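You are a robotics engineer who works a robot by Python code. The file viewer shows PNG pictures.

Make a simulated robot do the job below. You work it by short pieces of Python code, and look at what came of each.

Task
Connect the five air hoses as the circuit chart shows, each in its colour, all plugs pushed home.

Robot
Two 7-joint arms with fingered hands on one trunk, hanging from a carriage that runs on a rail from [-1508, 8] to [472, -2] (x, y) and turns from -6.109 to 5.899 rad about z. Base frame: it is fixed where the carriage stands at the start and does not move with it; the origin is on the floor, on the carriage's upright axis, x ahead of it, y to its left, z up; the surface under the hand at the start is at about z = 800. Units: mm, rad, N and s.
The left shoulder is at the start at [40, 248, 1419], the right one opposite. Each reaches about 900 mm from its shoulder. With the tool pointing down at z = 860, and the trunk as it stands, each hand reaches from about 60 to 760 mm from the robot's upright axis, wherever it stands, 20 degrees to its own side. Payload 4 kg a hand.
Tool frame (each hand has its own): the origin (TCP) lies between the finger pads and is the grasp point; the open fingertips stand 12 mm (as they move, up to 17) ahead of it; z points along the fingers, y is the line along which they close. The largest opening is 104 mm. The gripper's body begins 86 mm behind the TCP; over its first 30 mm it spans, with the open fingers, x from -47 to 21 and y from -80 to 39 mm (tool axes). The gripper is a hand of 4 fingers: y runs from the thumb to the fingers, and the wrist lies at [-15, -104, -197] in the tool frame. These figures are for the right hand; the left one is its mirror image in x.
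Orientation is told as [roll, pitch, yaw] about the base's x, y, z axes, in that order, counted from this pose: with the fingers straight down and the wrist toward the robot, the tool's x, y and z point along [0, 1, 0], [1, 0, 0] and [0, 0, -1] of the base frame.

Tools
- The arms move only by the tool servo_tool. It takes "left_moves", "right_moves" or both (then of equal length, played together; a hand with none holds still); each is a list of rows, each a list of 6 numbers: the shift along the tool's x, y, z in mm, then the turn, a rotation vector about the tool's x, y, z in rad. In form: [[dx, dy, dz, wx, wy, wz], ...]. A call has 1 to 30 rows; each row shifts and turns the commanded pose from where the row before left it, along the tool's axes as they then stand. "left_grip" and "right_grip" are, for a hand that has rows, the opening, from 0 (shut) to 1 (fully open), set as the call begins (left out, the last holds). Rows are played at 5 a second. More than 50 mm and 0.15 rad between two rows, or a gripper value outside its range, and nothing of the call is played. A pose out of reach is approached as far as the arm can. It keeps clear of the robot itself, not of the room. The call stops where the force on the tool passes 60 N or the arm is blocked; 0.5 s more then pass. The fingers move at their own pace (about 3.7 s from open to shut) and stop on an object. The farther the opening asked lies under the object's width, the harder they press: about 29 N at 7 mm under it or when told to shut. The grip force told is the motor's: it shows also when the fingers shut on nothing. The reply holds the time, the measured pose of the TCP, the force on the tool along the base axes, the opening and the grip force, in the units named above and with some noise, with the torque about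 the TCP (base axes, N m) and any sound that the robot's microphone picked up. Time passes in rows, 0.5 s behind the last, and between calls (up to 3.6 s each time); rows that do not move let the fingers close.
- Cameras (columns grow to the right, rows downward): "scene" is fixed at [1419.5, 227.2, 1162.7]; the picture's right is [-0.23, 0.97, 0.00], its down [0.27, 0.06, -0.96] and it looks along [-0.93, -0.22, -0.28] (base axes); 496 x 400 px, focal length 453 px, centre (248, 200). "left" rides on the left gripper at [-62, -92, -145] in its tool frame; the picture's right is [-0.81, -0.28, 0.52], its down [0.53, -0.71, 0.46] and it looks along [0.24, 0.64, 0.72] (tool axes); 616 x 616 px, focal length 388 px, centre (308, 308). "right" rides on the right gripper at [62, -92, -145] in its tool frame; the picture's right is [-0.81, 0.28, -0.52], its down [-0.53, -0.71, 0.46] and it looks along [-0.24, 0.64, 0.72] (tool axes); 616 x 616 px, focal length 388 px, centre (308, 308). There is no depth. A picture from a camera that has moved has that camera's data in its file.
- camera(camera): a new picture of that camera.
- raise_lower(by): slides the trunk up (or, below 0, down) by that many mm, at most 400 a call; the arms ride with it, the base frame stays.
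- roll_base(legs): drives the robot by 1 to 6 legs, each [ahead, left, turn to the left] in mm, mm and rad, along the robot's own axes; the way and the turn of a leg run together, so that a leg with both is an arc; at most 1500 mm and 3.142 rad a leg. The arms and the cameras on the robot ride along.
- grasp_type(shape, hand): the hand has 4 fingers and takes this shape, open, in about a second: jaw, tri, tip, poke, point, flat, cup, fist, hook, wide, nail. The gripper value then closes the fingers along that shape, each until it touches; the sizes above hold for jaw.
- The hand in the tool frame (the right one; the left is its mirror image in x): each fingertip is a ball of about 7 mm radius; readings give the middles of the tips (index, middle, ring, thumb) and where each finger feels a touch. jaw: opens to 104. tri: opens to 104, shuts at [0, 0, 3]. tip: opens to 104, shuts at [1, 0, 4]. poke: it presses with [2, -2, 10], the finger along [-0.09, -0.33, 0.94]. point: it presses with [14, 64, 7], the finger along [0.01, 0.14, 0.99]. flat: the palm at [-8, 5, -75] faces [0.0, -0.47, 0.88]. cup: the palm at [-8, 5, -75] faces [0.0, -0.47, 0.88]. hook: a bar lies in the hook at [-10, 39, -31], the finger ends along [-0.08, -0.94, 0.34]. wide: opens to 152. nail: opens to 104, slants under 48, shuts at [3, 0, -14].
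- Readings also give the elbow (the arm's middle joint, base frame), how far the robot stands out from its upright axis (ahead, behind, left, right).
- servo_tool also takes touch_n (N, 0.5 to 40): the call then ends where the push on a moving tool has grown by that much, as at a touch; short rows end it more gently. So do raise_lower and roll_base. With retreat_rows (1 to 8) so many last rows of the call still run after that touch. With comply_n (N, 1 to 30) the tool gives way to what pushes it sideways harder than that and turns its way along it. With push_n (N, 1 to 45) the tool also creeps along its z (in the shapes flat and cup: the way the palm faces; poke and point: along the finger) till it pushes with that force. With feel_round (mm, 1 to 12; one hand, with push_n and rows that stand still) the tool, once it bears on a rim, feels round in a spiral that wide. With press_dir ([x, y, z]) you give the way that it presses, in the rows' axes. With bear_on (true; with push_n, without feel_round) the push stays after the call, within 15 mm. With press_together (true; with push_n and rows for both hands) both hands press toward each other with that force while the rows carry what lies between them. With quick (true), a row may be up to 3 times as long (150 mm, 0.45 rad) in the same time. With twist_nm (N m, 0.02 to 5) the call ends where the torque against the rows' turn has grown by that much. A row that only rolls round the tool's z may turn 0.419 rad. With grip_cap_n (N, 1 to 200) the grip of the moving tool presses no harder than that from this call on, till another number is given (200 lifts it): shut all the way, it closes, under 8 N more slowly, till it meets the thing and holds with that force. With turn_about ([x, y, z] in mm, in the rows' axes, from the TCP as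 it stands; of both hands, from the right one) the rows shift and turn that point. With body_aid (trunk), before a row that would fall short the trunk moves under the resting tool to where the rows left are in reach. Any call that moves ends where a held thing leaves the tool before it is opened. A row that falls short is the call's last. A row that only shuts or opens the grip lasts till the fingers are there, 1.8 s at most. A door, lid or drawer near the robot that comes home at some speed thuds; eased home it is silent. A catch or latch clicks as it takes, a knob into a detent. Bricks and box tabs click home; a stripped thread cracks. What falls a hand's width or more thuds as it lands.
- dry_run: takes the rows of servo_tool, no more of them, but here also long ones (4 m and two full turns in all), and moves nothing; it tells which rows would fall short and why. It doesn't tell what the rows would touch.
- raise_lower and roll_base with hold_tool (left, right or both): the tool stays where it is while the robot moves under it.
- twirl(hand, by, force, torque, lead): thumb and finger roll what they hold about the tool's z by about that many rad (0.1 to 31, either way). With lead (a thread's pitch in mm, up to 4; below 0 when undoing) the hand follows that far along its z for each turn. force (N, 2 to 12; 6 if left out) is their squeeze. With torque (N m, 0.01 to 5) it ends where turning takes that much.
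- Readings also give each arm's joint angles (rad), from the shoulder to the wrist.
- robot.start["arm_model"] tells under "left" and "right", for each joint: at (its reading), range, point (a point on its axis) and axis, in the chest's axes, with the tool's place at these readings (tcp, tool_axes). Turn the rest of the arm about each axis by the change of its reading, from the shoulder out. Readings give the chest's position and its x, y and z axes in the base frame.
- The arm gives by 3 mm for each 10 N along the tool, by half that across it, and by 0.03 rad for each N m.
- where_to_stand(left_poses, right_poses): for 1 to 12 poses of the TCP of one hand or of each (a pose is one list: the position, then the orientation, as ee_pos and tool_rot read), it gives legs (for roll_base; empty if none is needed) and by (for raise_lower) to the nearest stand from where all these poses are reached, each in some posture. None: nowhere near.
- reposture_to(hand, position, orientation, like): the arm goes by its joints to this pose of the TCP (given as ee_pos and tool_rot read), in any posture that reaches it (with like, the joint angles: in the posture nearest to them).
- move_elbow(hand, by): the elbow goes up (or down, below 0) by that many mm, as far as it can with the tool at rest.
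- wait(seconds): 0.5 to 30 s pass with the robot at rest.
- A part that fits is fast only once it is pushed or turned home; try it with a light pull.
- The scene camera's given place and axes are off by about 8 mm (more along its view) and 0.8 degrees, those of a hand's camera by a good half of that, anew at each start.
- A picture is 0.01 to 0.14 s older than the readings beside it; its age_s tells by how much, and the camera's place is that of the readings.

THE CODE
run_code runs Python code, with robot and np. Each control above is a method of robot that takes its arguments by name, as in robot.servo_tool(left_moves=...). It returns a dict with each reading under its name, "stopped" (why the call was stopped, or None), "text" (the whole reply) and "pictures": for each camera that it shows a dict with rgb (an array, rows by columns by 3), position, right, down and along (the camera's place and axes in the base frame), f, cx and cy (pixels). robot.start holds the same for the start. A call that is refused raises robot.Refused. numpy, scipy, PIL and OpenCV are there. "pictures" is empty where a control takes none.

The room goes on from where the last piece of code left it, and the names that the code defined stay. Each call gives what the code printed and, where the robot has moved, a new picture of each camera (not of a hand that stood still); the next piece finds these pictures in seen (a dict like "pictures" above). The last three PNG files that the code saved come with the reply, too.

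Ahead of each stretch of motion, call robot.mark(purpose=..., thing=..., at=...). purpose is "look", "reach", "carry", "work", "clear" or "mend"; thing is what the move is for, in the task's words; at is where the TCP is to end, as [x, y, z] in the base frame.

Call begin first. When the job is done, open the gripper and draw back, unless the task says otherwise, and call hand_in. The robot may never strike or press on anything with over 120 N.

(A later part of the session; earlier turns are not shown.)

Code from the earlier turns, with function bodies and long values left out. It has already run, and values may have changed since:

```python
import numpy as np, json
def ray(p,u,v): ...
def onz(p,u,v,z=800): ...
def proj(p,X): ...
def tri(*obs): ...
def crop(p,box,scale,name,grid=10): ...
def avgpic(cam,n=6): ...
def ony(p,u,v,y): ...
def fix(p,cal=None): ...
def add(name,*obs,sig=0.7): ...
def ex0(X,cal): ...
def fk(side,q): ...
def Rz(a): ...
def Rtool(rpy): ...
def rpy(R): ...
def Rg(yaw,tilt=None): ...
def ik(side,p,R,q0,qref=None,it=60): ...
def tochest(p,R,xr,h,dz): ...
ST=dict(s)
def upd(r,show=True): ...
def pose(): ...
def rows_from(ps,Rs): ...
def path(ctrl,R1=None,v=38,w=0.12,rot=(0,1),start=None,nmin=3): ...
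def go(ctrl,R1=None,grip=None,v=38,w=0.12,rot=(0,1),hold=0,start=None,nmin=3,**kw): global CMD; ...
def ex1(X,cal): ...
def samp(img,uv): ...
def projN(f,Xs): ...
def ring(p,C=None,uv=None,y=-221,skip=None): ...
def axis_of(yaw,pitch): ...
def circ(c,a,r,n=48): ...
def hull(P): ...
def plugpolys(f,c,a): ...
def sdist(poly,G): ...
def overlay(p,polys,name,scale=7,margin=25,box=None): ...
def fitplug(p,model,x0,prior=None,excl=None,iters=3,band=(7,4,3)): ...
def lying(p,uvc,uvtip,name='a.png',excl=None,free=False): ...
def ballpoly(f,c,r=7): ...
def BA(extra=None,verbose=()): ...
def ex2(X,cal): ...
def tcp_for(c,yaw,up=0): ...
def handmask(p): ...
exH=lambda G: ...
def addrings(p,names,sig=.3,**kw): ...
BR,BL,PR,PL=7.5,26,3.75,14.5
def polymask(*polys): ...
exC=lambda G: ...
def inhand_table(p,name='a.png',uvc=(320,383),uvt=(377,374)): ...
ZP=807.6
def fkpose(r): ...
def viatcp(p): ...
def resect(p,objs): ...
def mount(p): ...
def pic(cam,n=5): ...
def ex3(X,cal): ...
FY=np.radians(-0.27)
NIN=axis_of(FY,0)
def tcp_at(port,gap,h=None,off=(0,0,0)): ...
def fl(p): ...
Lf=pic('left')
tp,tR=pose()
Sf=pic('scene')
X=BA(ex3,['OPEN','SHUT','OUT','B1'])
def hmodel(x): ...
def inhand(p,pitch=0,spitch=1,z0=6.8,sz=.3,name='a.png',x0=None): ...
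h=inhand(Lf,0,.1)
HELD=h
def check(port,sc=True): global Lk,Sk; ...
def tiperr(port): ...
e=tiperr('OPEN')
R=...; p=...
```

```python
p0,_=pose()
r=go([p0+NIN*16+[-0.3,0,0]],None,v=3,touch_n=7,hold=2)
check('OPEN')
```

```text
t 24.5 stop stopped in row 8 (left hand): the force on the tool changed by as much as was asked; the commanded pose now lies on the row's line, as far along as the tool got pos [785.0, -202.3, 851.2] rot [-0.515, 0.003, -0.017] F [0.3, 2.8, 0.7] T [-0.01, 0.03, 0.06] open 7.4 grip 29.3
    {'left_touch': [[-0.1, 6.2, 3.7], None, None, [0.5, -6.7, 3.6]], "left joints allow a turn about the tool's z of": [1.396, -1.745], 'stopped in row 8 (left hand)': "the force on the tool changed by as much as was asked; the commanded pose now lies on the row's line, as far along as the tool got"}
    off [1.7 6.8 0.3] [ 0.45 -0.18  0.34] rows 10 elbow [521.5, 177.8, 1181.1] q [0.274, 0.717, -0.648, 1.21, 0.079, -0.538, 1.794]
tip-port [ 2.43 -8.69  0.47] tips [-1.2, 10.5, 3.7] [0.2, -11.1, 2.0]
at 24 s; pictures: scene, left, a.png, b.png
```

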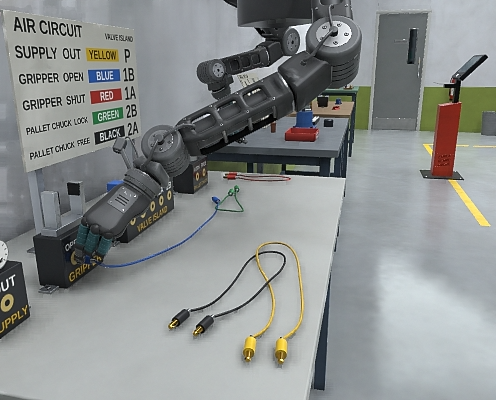

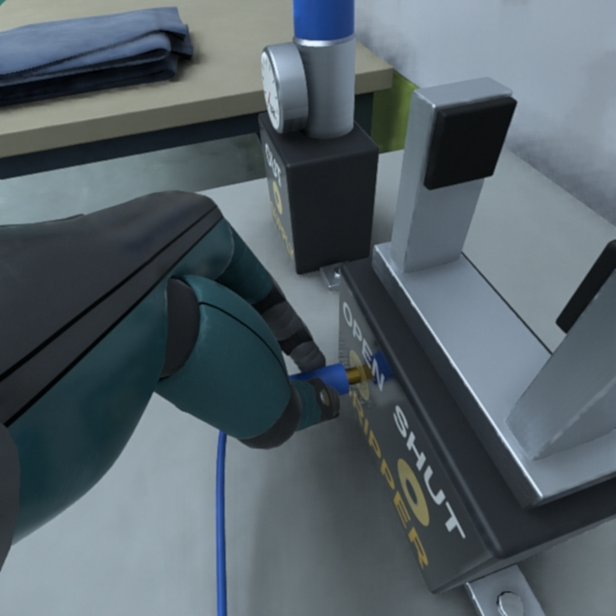

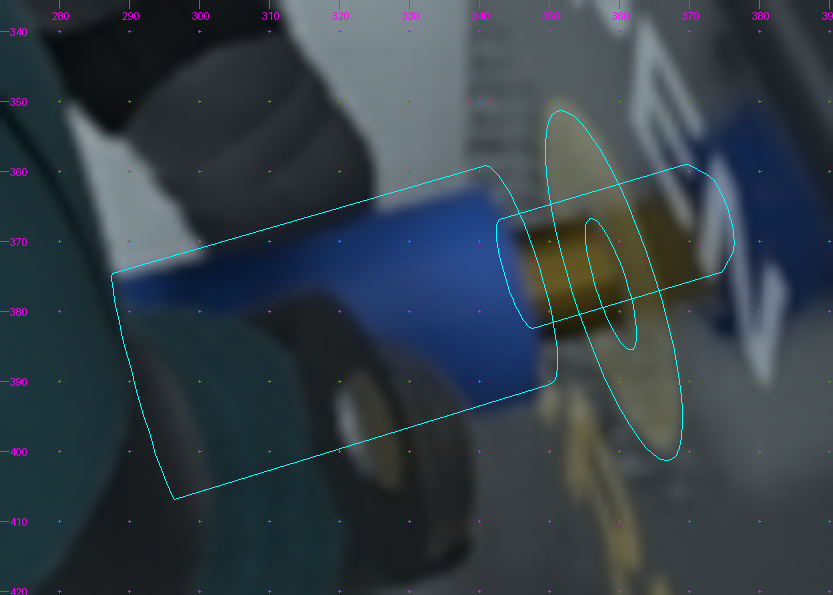

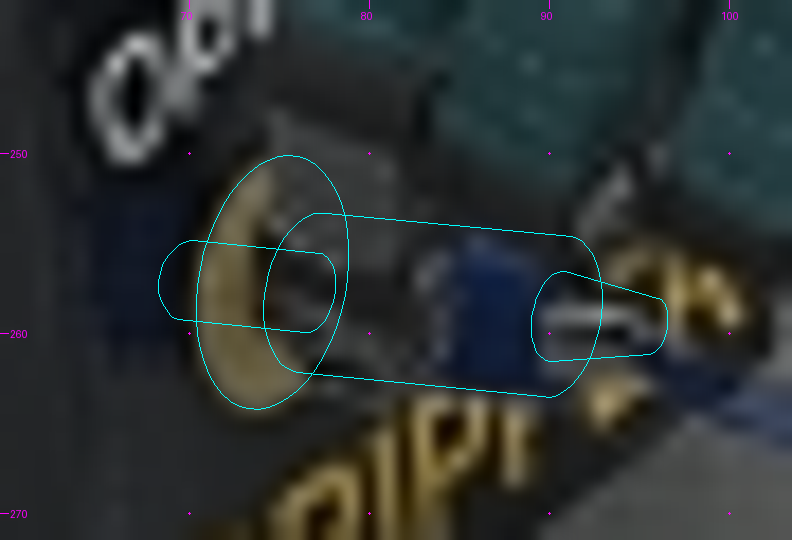

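```python
p0,_=pose()
r=go([p0+NIN*12+[-1.5,0,0]],None,v=2,touch_n=20,hold=2)
check('OPEN')
```

```text
t 26.8 stop None pos [784.7, -204.2, 850.9] rot [-0.508, -0.002, -0.007] F [-1.1, 17.6, 5.9] T [0.01, 0.02, 0.09] open 7.1 grip 28.9
    {'left_mean force': [-1.15, 16.38, 5.73], 'left_touch': [[0.1, 6.7, 5.0], None, None, [1.5, -6.1, 3.7]], 'right_mean force': [-0.24, -0.13, 0.08], "left joints allow a turn about the tool's z of": [1.396, -1.745]}
    off [ 1.3 10.1 -0.3] [ 0.4  -0.29  0.57] rows 11 elbow [518.5, 174.5, 1175.8] q [0.281, 0.7, -0.641, 1.201, 0.065, -0.553, 1.792]
tip-port [  2.47 -10.55  -0.04] tips [-1.3, 11.0, 3.6] [1.2, -10.5, 1.9]
at 27 s; pictures: scene, a.png, b.png
```

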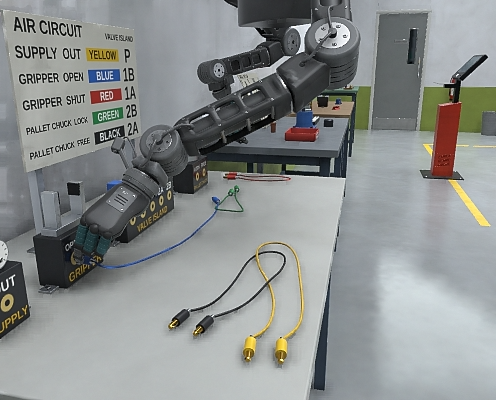

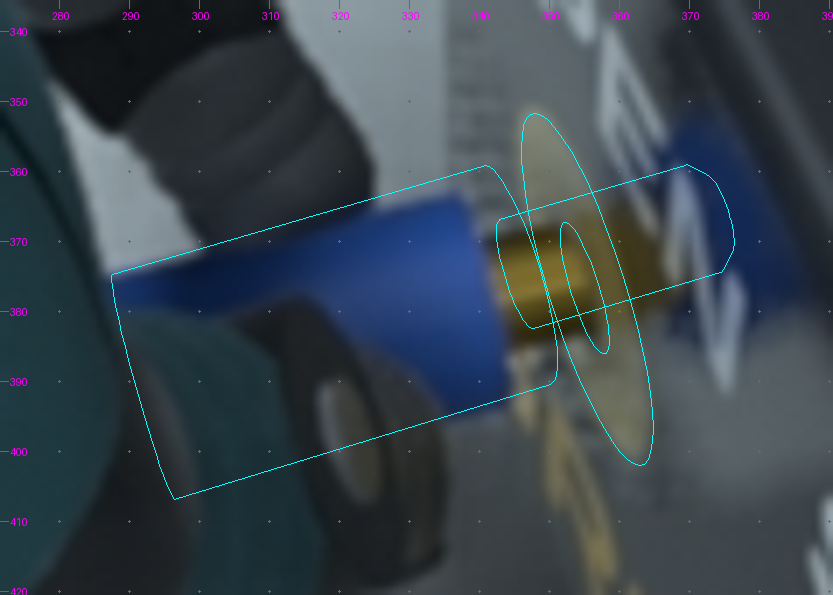

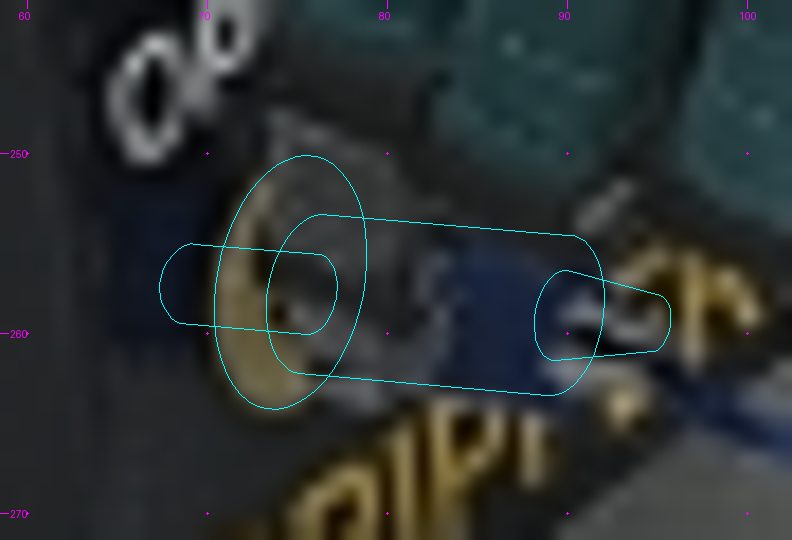

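```python
def nudge(ds,**kw):
    _,R=pose();rows=[list(map(float,np.r_[R.T@np.array(d,float),0,0,0])) for d in ds]
    return upd(robot.servo_tool(left_moves=rows,**kw))
r=nudge([[-.3,0,1.3],[-.2,-.5,1.2],[-.2,-1.5,.3],[-.3,-1.5,.3],[-.3,-1.5,.2],[0,0,0],[0,0,0]])
check('OPEN')
```

```text
t 28.3 stop None pos [783.6, -207.8, 854.3] rot [-0.508, -0.003, -0.006] F [0.0, 15.4, 4.1] T [0.07, 0.03, 0.13] open 6.6 grip 29.4
    {'left_mean force': [-0.24, 15.95, 4.24], 'left_touch': [[0.7, 5.7, 5.7], None, None, [6.7, -5.3, 3.8]], 'right_mean force': [0.2, 0.4, 0.13], "left joints allow a turn about the tool's z of": [1.396, -1.745]}
tip-port [  1.4  -14.15   3.36] tips [-1.4, 8.6, 3.3] [5.5, -9.2, 2.3]
at 28 s; pictures: scene, left, a.png, b.png
```

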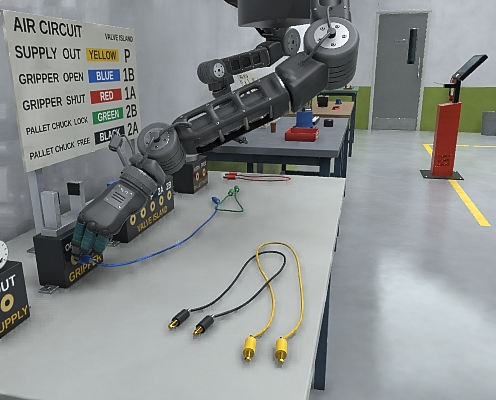

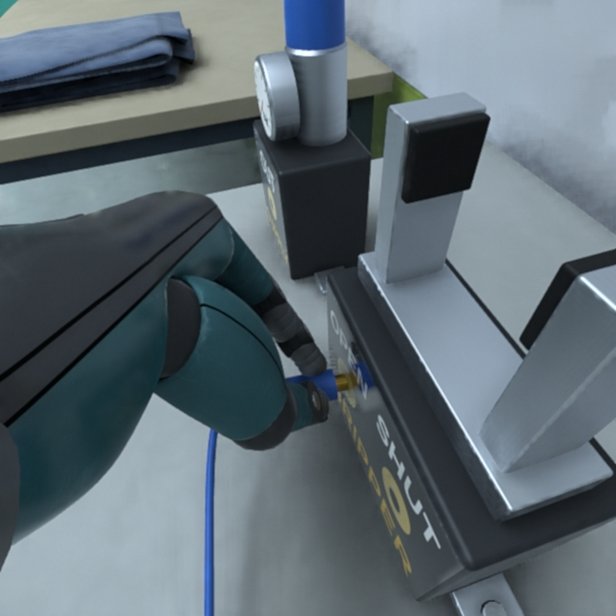

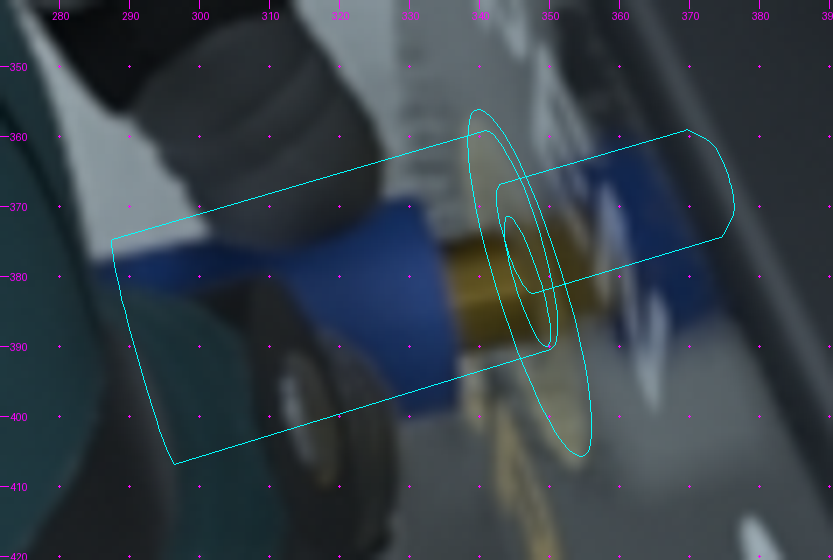

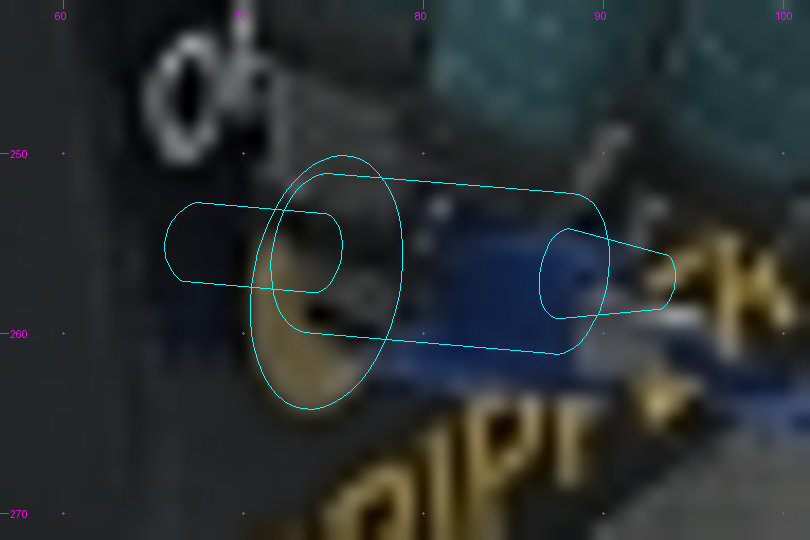

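```python
def behind(port,depth,tilt=None,clear=8.5):
    R=Rg(FY,tilt);return X[port]-NIN*(PL-depth+BL+clear)-R@np.array([0,-0.3,4.0]),R
p,R=behind('OPEN',7.2)
robot.mark(purpose='reach',thing='blue hose plug',at=fl(p))
r=nudge([[.8,6,-1.5],[.8,6,-1.5]])
r=upd(robot.servo_tool(left_moves=[[0]*6],left_grip=0.21));print(r['left_fingertips'])
check('OPEN')
```

```text
t 29.2 stop None pos [783.4, -207.6, 857.3] rot [-0.524, -0.002, -0.014] F [-2.9, 5.1, 9.4] T [0.03, 0.08, -0.02] open 7.1 grip 25.0
    {'left_touch': [[3.4, 5.6, 8.2], None, None, [4.2, -6.1, 7.2]], "left joints allow a turn about the tool's z of": [1.396, -1.745]}
t 31.1 stop None pos [784.2, -209.2, 859.0] rot [-0.524, 0.001, -0.019] F [-0.4, -0.6, 0.7] T [0.0, -0.01, -0.02] open 24.2 grip 0.1
    {'left_mean force': [0.04, -0.22, 0.05], 'right_mean force': [0.07, -0.16, 0.03], "left joints allow a turn about the tool's z of": [1.571, -1.745]}
[[0.3, 19.6, 4.5], [8.3, -2.8, -50.0], [24.8, -7.1, -55.3], [-0.7, -18.9, 3.0]]
tip-port [  1.58 -15.65   8.55] tips [0.3, 19.6, 4.5] [-0.7, -18.9, 3.0]
at 31 s; pictures: scene, right, left, a.png, b.png
```

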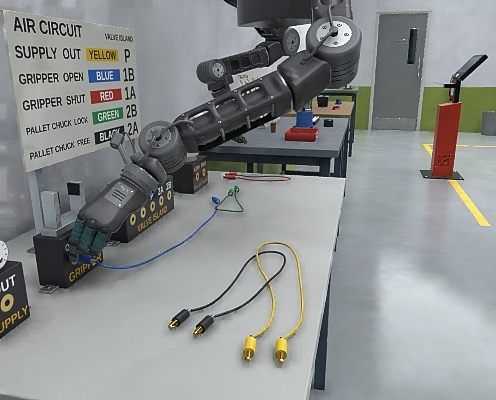

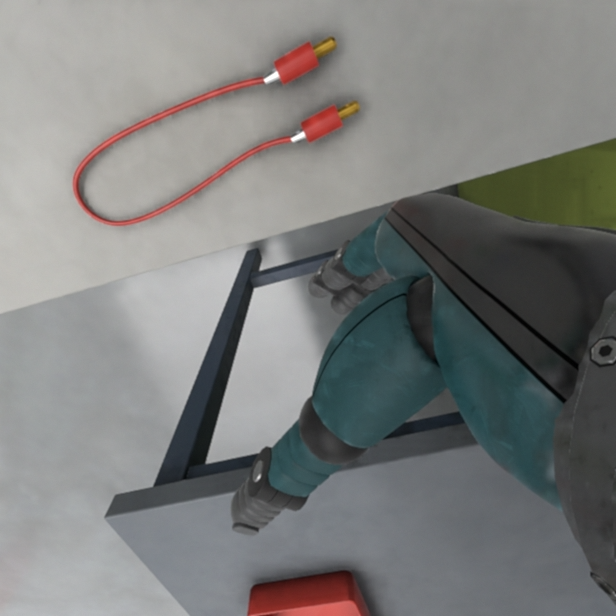

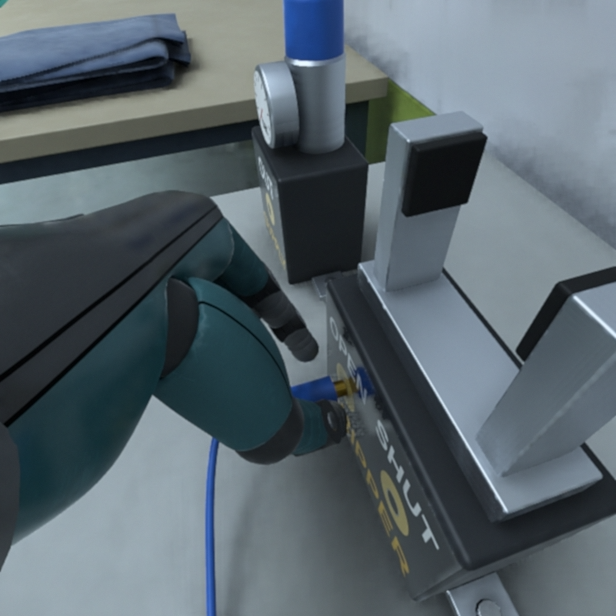

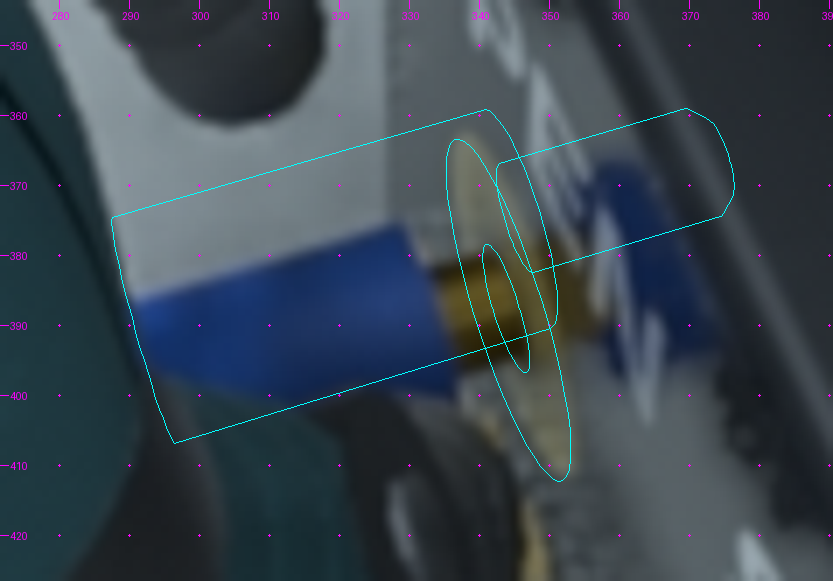

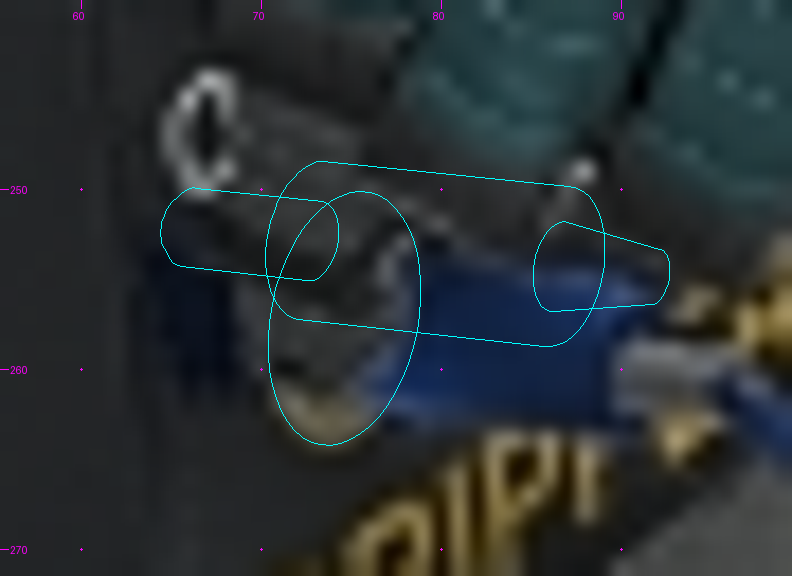

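```python
def seated(p,port,d0=7,name='a.png',excl=None):
    f=fix(p);polys=[]
    c=X[port]+NIN*(d0-PL-BL/2)
    overlay(p,plugpolys(f,c,NIN)[::2]+(projN(f,circ(X[port],NIN,12)),projN(f,circ(X[port],NIN,4.5))),name,7 if p['cam']!='scene' else 18,margin=15 if p['cam']!='scene' else 8)
p,R=behind('OPEN',7.5);p0,_=pose()
r=go([p0+[0,14,0],p],R,v=12)
Lk=pic('left');Sk=pic('scene');seated(Lk,'OPEN',7.5);seated(Sk,'OPEN',7.5,'b.png')
```

```text
t 32.5 stop None pos [781.7, -181.4, 839.7] rot [-0.522, -0.001, -0.009] F [-0.3, 0.4, 0.2] T [0.03, 0.0, 0.01] open 24.2 grip 0.0
    {"left joints allow a turn about the tool's z of": [1.396, -1.92]}
    off [-1.1 -0.5 -8.2] [ 0.09 -0.06 -0.25] rows 5 elbow [510.3, 192.5, 1176.7] q [0.202, 0.724, -0.595, 1.222, 0.035, -0.503, 1.82]
at 32 s; pictures: scene, left, a.png, b.png
```

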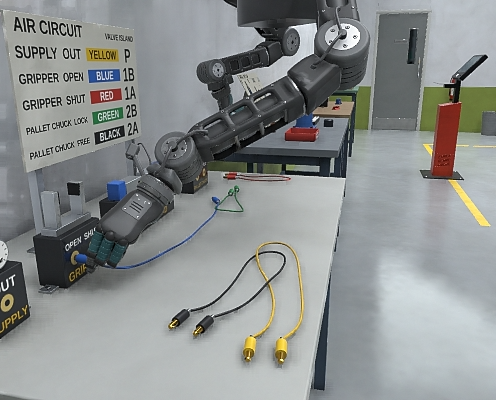

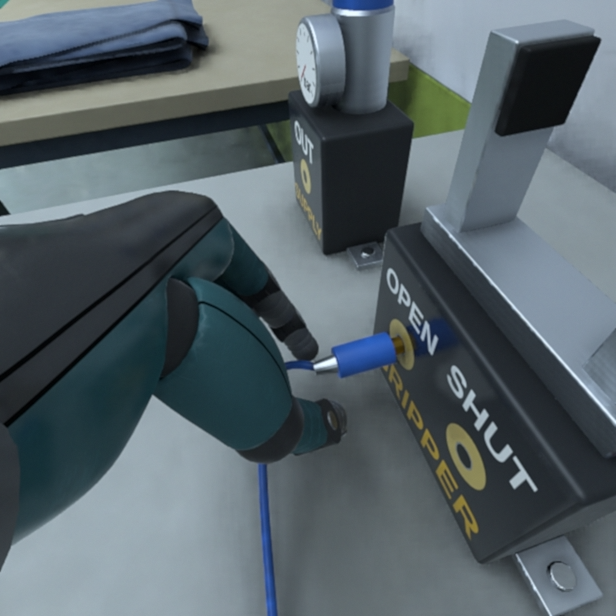

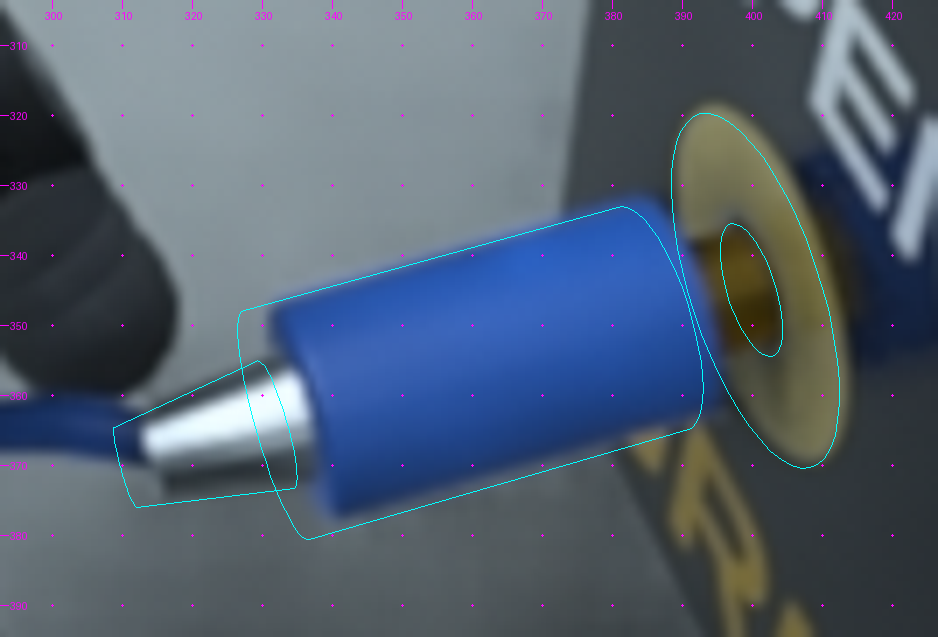

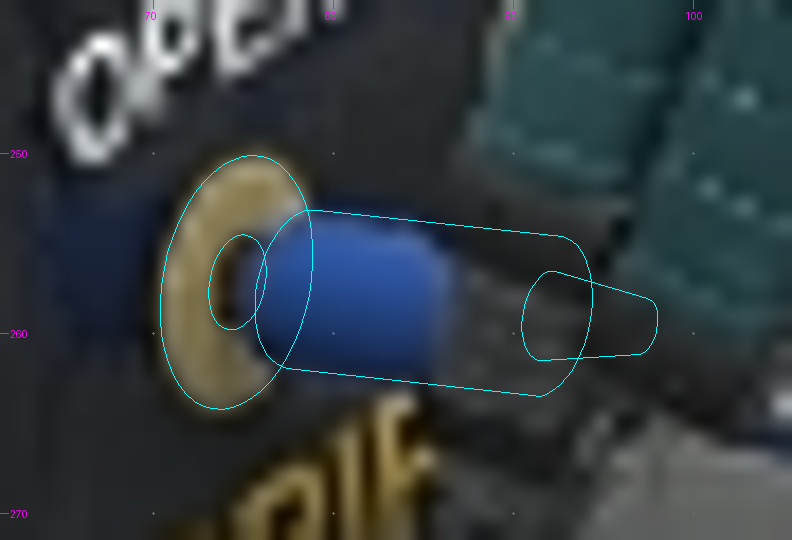

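```python
def behind(port,depth,tilt=None,clear=8.5):
    R=Rg(FY,tilt);return X[port]-NIN*(PL-depth+BL+clear)-R@np.array([0,-0.3,3.0]),R
p,R=behind('OPEN',9)
r=go([p],R,v=12,nmin=2)
r=upd(robot.servo_tool(left_moves=[[0]*6],left_grip=0.0,grip_cap_n=10));print(r['left_fingertips'],r['chest position'])
Lk=pic('left');Sk=pic('scene');seated(Lk,'OPEN',9);seated(Sk,'OPEN',9,'b.png')
```

```text
t 33.5 stop None pos [782.8, -180.6, 847.6] rot [-0.523, 0.002, 0.002] F [-0.1, -0.1, -0.2] T [0.02, 0.0, -0.01] open 24.2 grip 0.1
    {"left joints allow a turn about the tool's z of": [1.571, -1.92]}
    off [-0.   2.3  0.5] [0.03 0.11 0.38] rows 3 elbow [513.8, 196.3, 1178.1] q [0.201, 0.733, -0.588, 1.246, 0.045, -0.525, 1.819]
t 35.8 stop None pos [782.6, -179.9, 846.1] rot [-0.521, 0.002, 0.003] F [-0.1, 1.7, -0.1] T [0.02, -0.01, 0.01] open 0.2 grip 9.9
    {'left_mean force': [0.0, 0.67, 0.36], 'left_touch': [[-2.0, 4.2, 5.9], None, None, [-1.4, -3.3, 5.2]], 'right_mean force': [0.01, -0.11, -0.13], "left joints allow a turn about the tool's z of": [1.571, -1.92]}
[[-2.3, 9.3, 5.1], [8.2, -2.8, -54.7], [24.9, -6.2, -61.9], [-1.0, -8.1, 3.2]] [89.7, -1.2, 1420.2]
at 36 s; pictures: scene, left, a.png, b.png
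```

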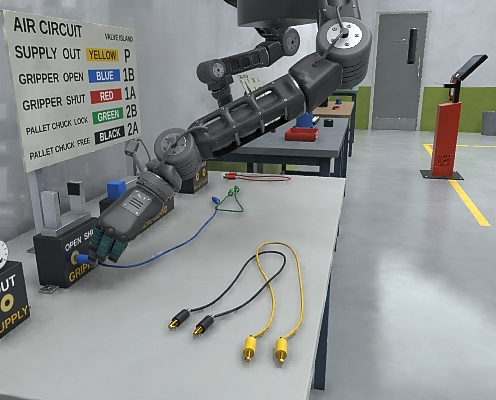

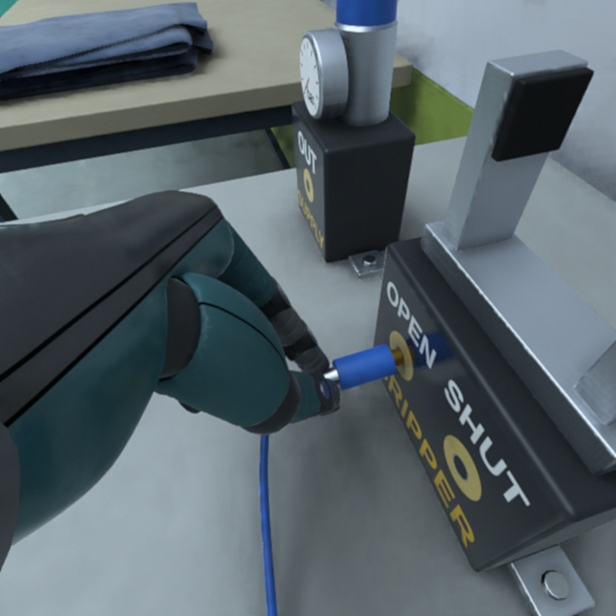

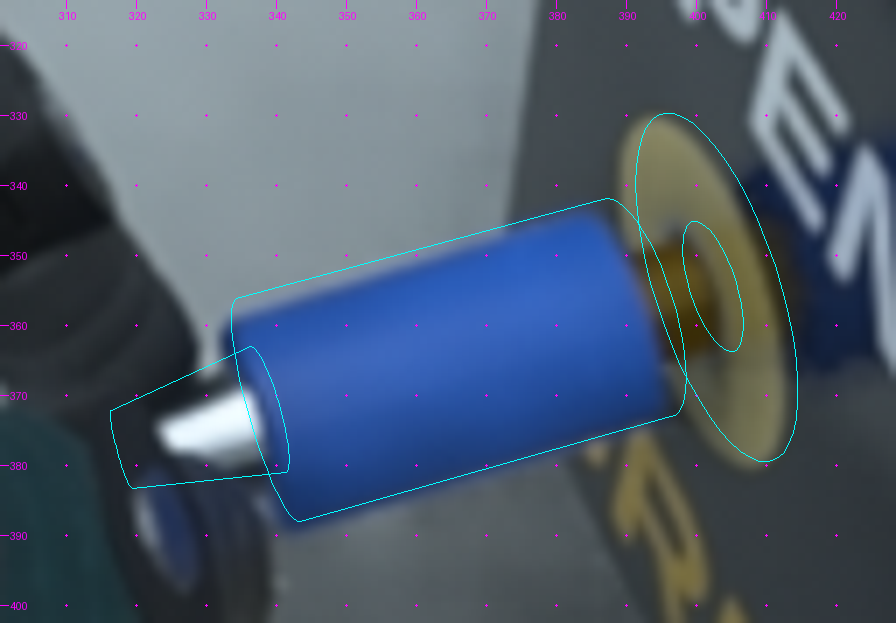

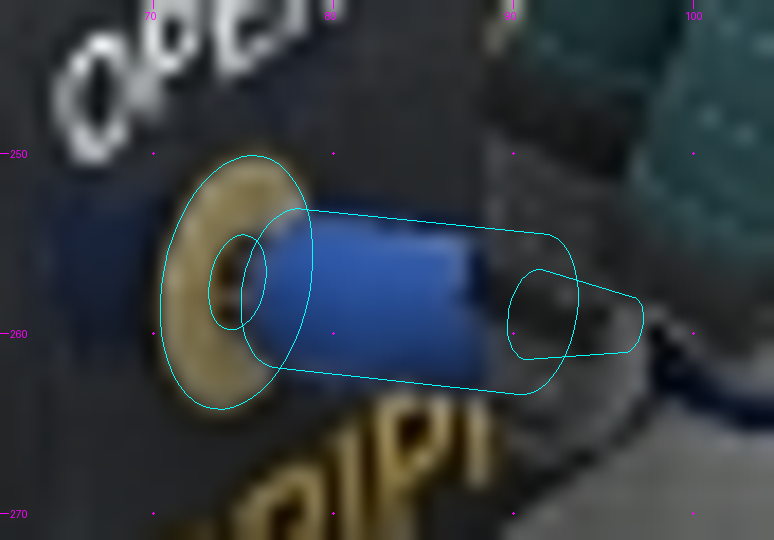

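```python
robot.mark(purpose='work',thing='blue hose plug',at=fl(behind('OPEN',PL,clear=6)[0]))
r=nudge([[-.2,-2.5,.25]]*7+[[0,0,0]]*2,touch_n=28);print(r['left_fingertips'],r['chest position'],r['chest axes'][0])
Lk=pic('left');Sk=pic('scene');seated(Lk,'OPEN',14.5);seated(Sk,'OPEN',14.5,'b.png')
```

```text
t 37.7 stop None pos [783.2, -185.3, 845.5] rot [-0.505, -0.001, 0.012] F [0.1, 17.5, 2.2] T [0.06, 0.01, 0.1] open 0.2 grip 10.1
    {'left_mean force': [-1.08, 17.46, 2.17], 'left_touch': [[-2.2, 5.5, 6.0], None, None, [3.1, -1.6, 3.5]], 'right_mean force': [0.03, 0.02, 0.12], "left joints allow a turn about the tool's z of": [1.571, -1.745]}
[[-1.4, 8.8, 4.9], [7.7, -3.0, -58.6], [24.9, -5.2, -65.0], [3.7, -6.9, 2.4]] [89.3, 1.4, 1419.8] [0.6295, -0.777, -0.0021]
at 38 s; pictures: scene, right, left, a.png, b.png
```

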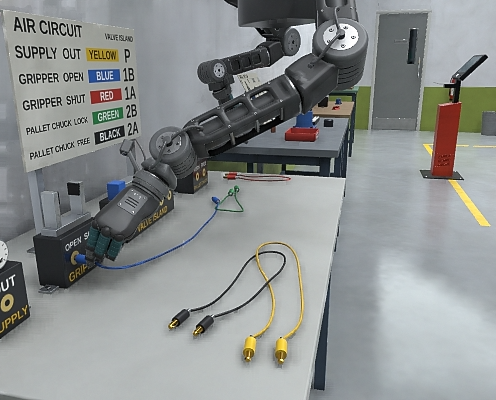

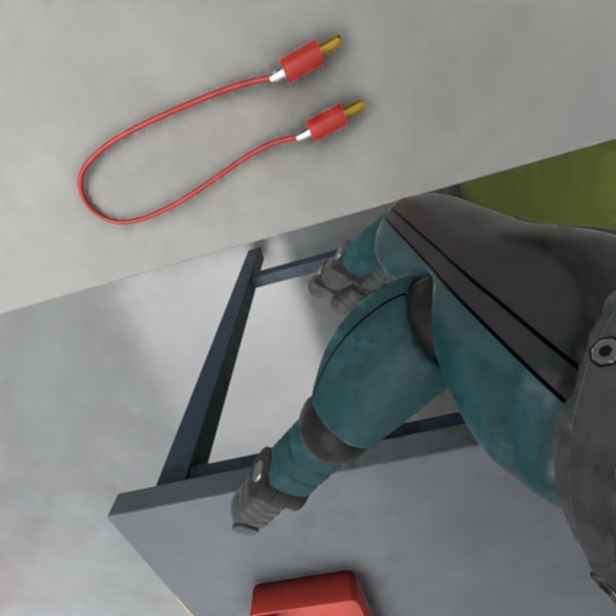

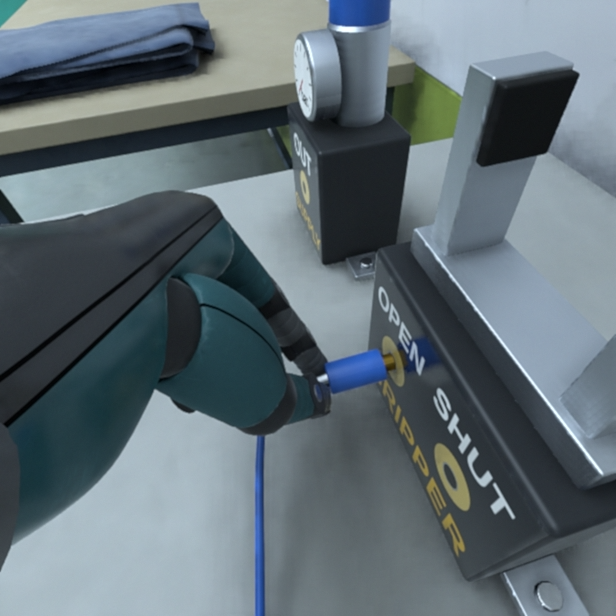

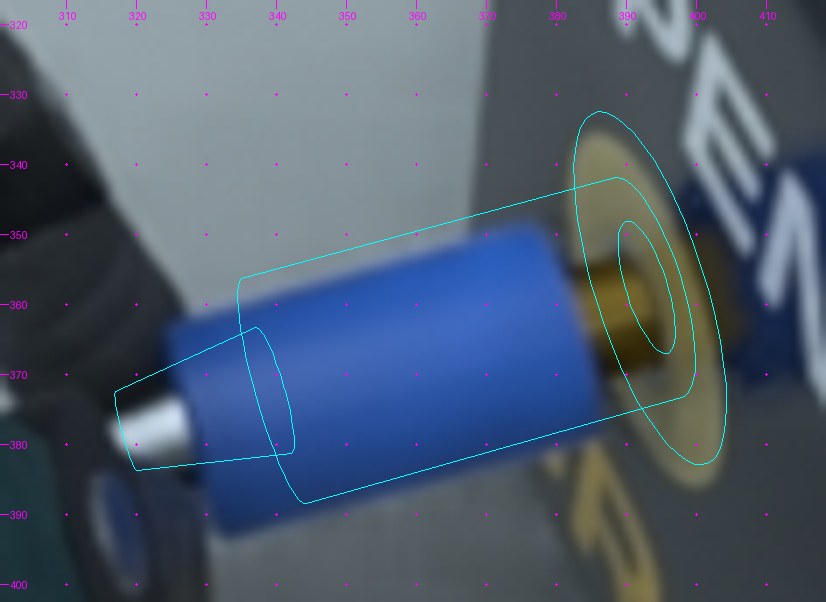

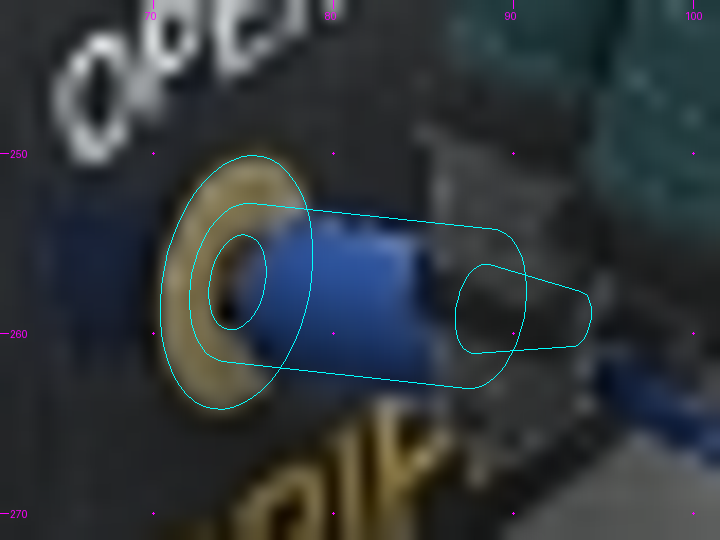

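```python
r=nudge([[-.2,-1.5,.3]]*6+[[0,0,0]]*2,touch_n=20,grip_cap_n=18);print(r['left_fingertips'],r['chest position'],r['chest axes'][0])
Lk=pic('left');Sk=pic('scene');seated(Lk,'OPEN',14.5);seated(Sk,'OPEN',14.5,'b.png')
```

```text
t 39.5 stop None pos [784.2, -187.4, 848.2] rot [-0.496, -0.001, 0.019] F [2.1, 25.8, 3.0] T [0.13, 0.01, 0.18] open 0.2 grip 17.5
    {'left_mean force': [1.15, 25.29, 2.27], 'left_touch': [[-2.5, 6.4, 5.7], None, None, [3.9, -2.2, 4.0]], 'right_mean force': [-0.21, -0.19, 0.28], "left joints allow a turn about the tool's z of": [1.571, -1.745]}
[[-1.4, 8.8, 4.9], [8.3, -2.2, -58.4], [25.1, -4.7, -64.3], [5.5, -6.2, 2.5]] [90.5, 2.0, 1419.5] [0.6295, -0.777, -0.0027]
at 40 s; pictures: scene, a.png, b.png
```

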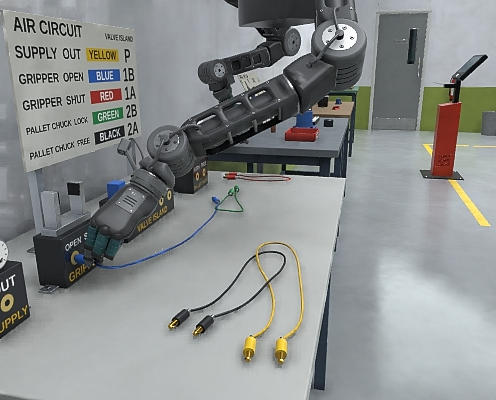

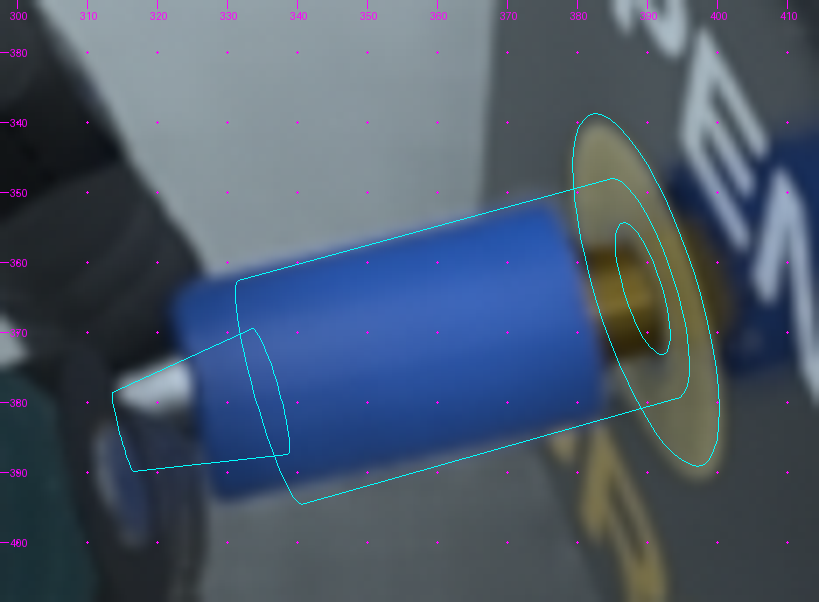

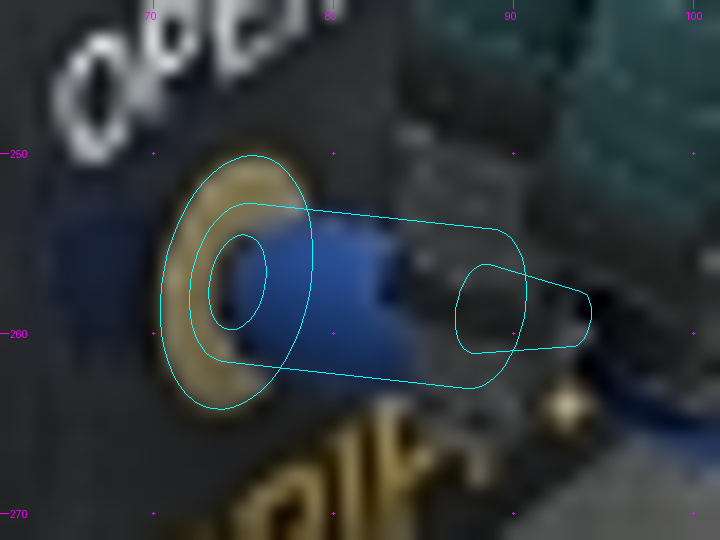

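```python
def ecc(port):
    F=np.array(ST['left_mean force']);T=np.array(ST['left_wrist_torque'])*1000;rr=pose()[0]-(X[port]+NIN*4);M=T+np.cross(rr,F)
    print('moment at pin',M.round(0),'force line offset x,z',(np.array([M[2],-M[0]])/max(F[1],1)).round(1))
r=nudge([[-1.2,0,.3]]*4+[[0,0,0]]*2);print(r['left_fingertips']);ecc('OPEN')
Lk=pic('left');Sk=pic('scene');seated(Lk,'OPEN',14.5);seated(Sk,'OPEN',14.5,'b.png')
```

```text
t 40.8 stop None pos [781.6, -190.5, 851.4] rot [-0.503, -0.004, 0.019] F [4.9, 18.5, 2.3] T [0.08, 0.01, 0.22] open 0.2 grip 17.8
    {'left_mean force': [4.37, 19.33, 2.11], 'left_touch': [[-1.8, 7.2, 6.5], None, None, [3.5, -2.2, 4.0]], 'right_mean force': [0.14, -0.12, 0.05], "left joints allow a turn about the tool's z of": [1.571, -1.92], 'heard': 'snap'}
[[-1.4, 8.8, 4.9], [8.3, -2.2, -58.4], [25.1, -4.7, -64.3], [4.4, -6.2, 1.8]]
moment at pin [26. 42. 41.] force line offset x,z [ 2.1 -1.4]
at 41 s; pictures: scene, left, a.png, b.png
```

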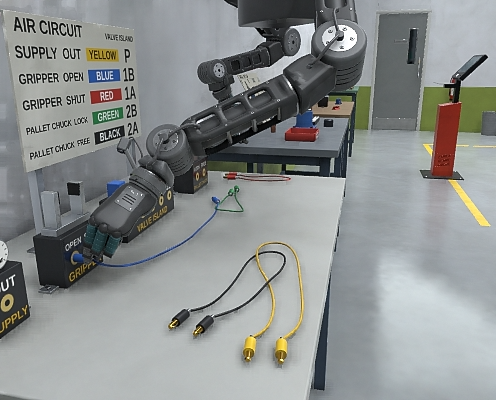

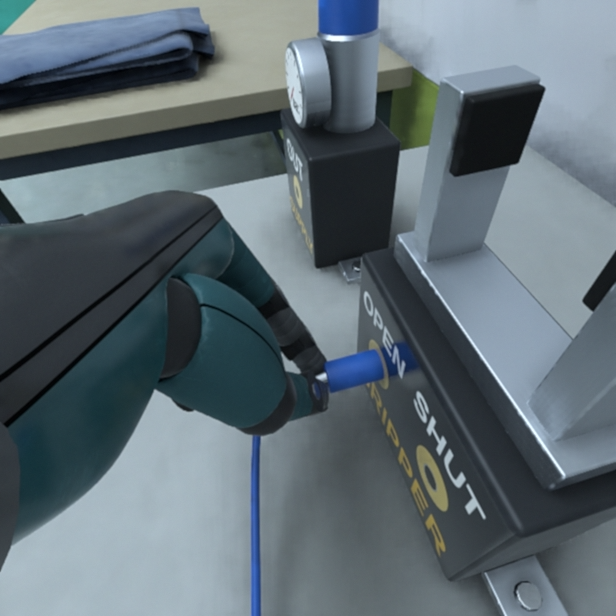

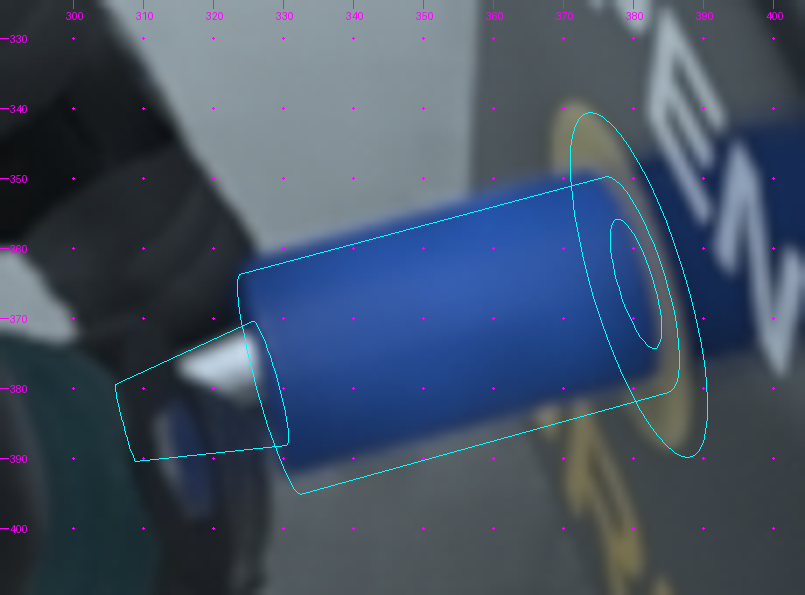

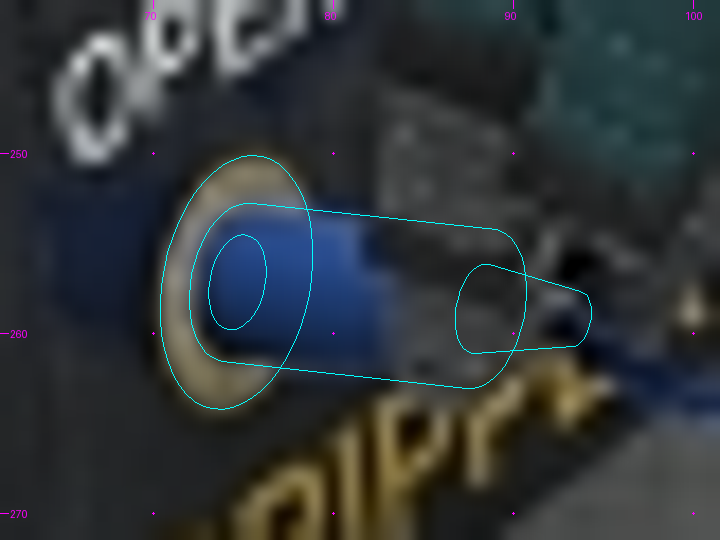

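```python
r=nudge([[2.5,7,-1.1]]*3+[[0,4,0]]+[[0,0,0]]*3);print(r['left_fingertips'])
Lk=pic('left');seated(Lk,'OPEN',14.5)
Sk=pic('scene');f=fix(Sk)
for nn,uv in dict(b1=(215.3,198.7),b1tip=(212,197),b1back=(219,200.3),g2=(230.4,191.5),g1=(236,188.3)).items(): print(nn,onz(f,*uv,ZP))
crop(Sk,(190,165,300,250),12,'c.png')
```

```text
t 42.3 stop None pos [783.7, -188.4, 849.0] rot [-0.531, 0.0, -0.001] F [-0.7, -5.6, 1.4] T [-0.04, 0.01, 0.04] open 0.2 grip 18.0
    {'left_mean force': [0.18, -5.34, 0.71], 'left_touch': [[-1.1, 5.2, 6.2], None, None, [0.8, -2.2, 4.3]], 'right_mean force': [0.21, -0.33, -0.29], "left joints allow a turn about the tool's z of": [1.571, -1.92]}
[[-1.7, 8.5, 4.1], [8.3, -2.2, -58.4], [25.1, -4.7, -64.3], [1.0, -6.2, 2.4]]
b1 [ 272.572 -135.093  807.6  ]
b1tip [ 258.801 -149.015  807.6  ]
b1back [ 284.851 -120.746  807.6  ]
g2 [ 192.678 -114.721  807.6  ]
g1 [ 154.953 -108.12   807.6  ]
at 42 s; pictures: scene, right, left, a.png, c.png
```

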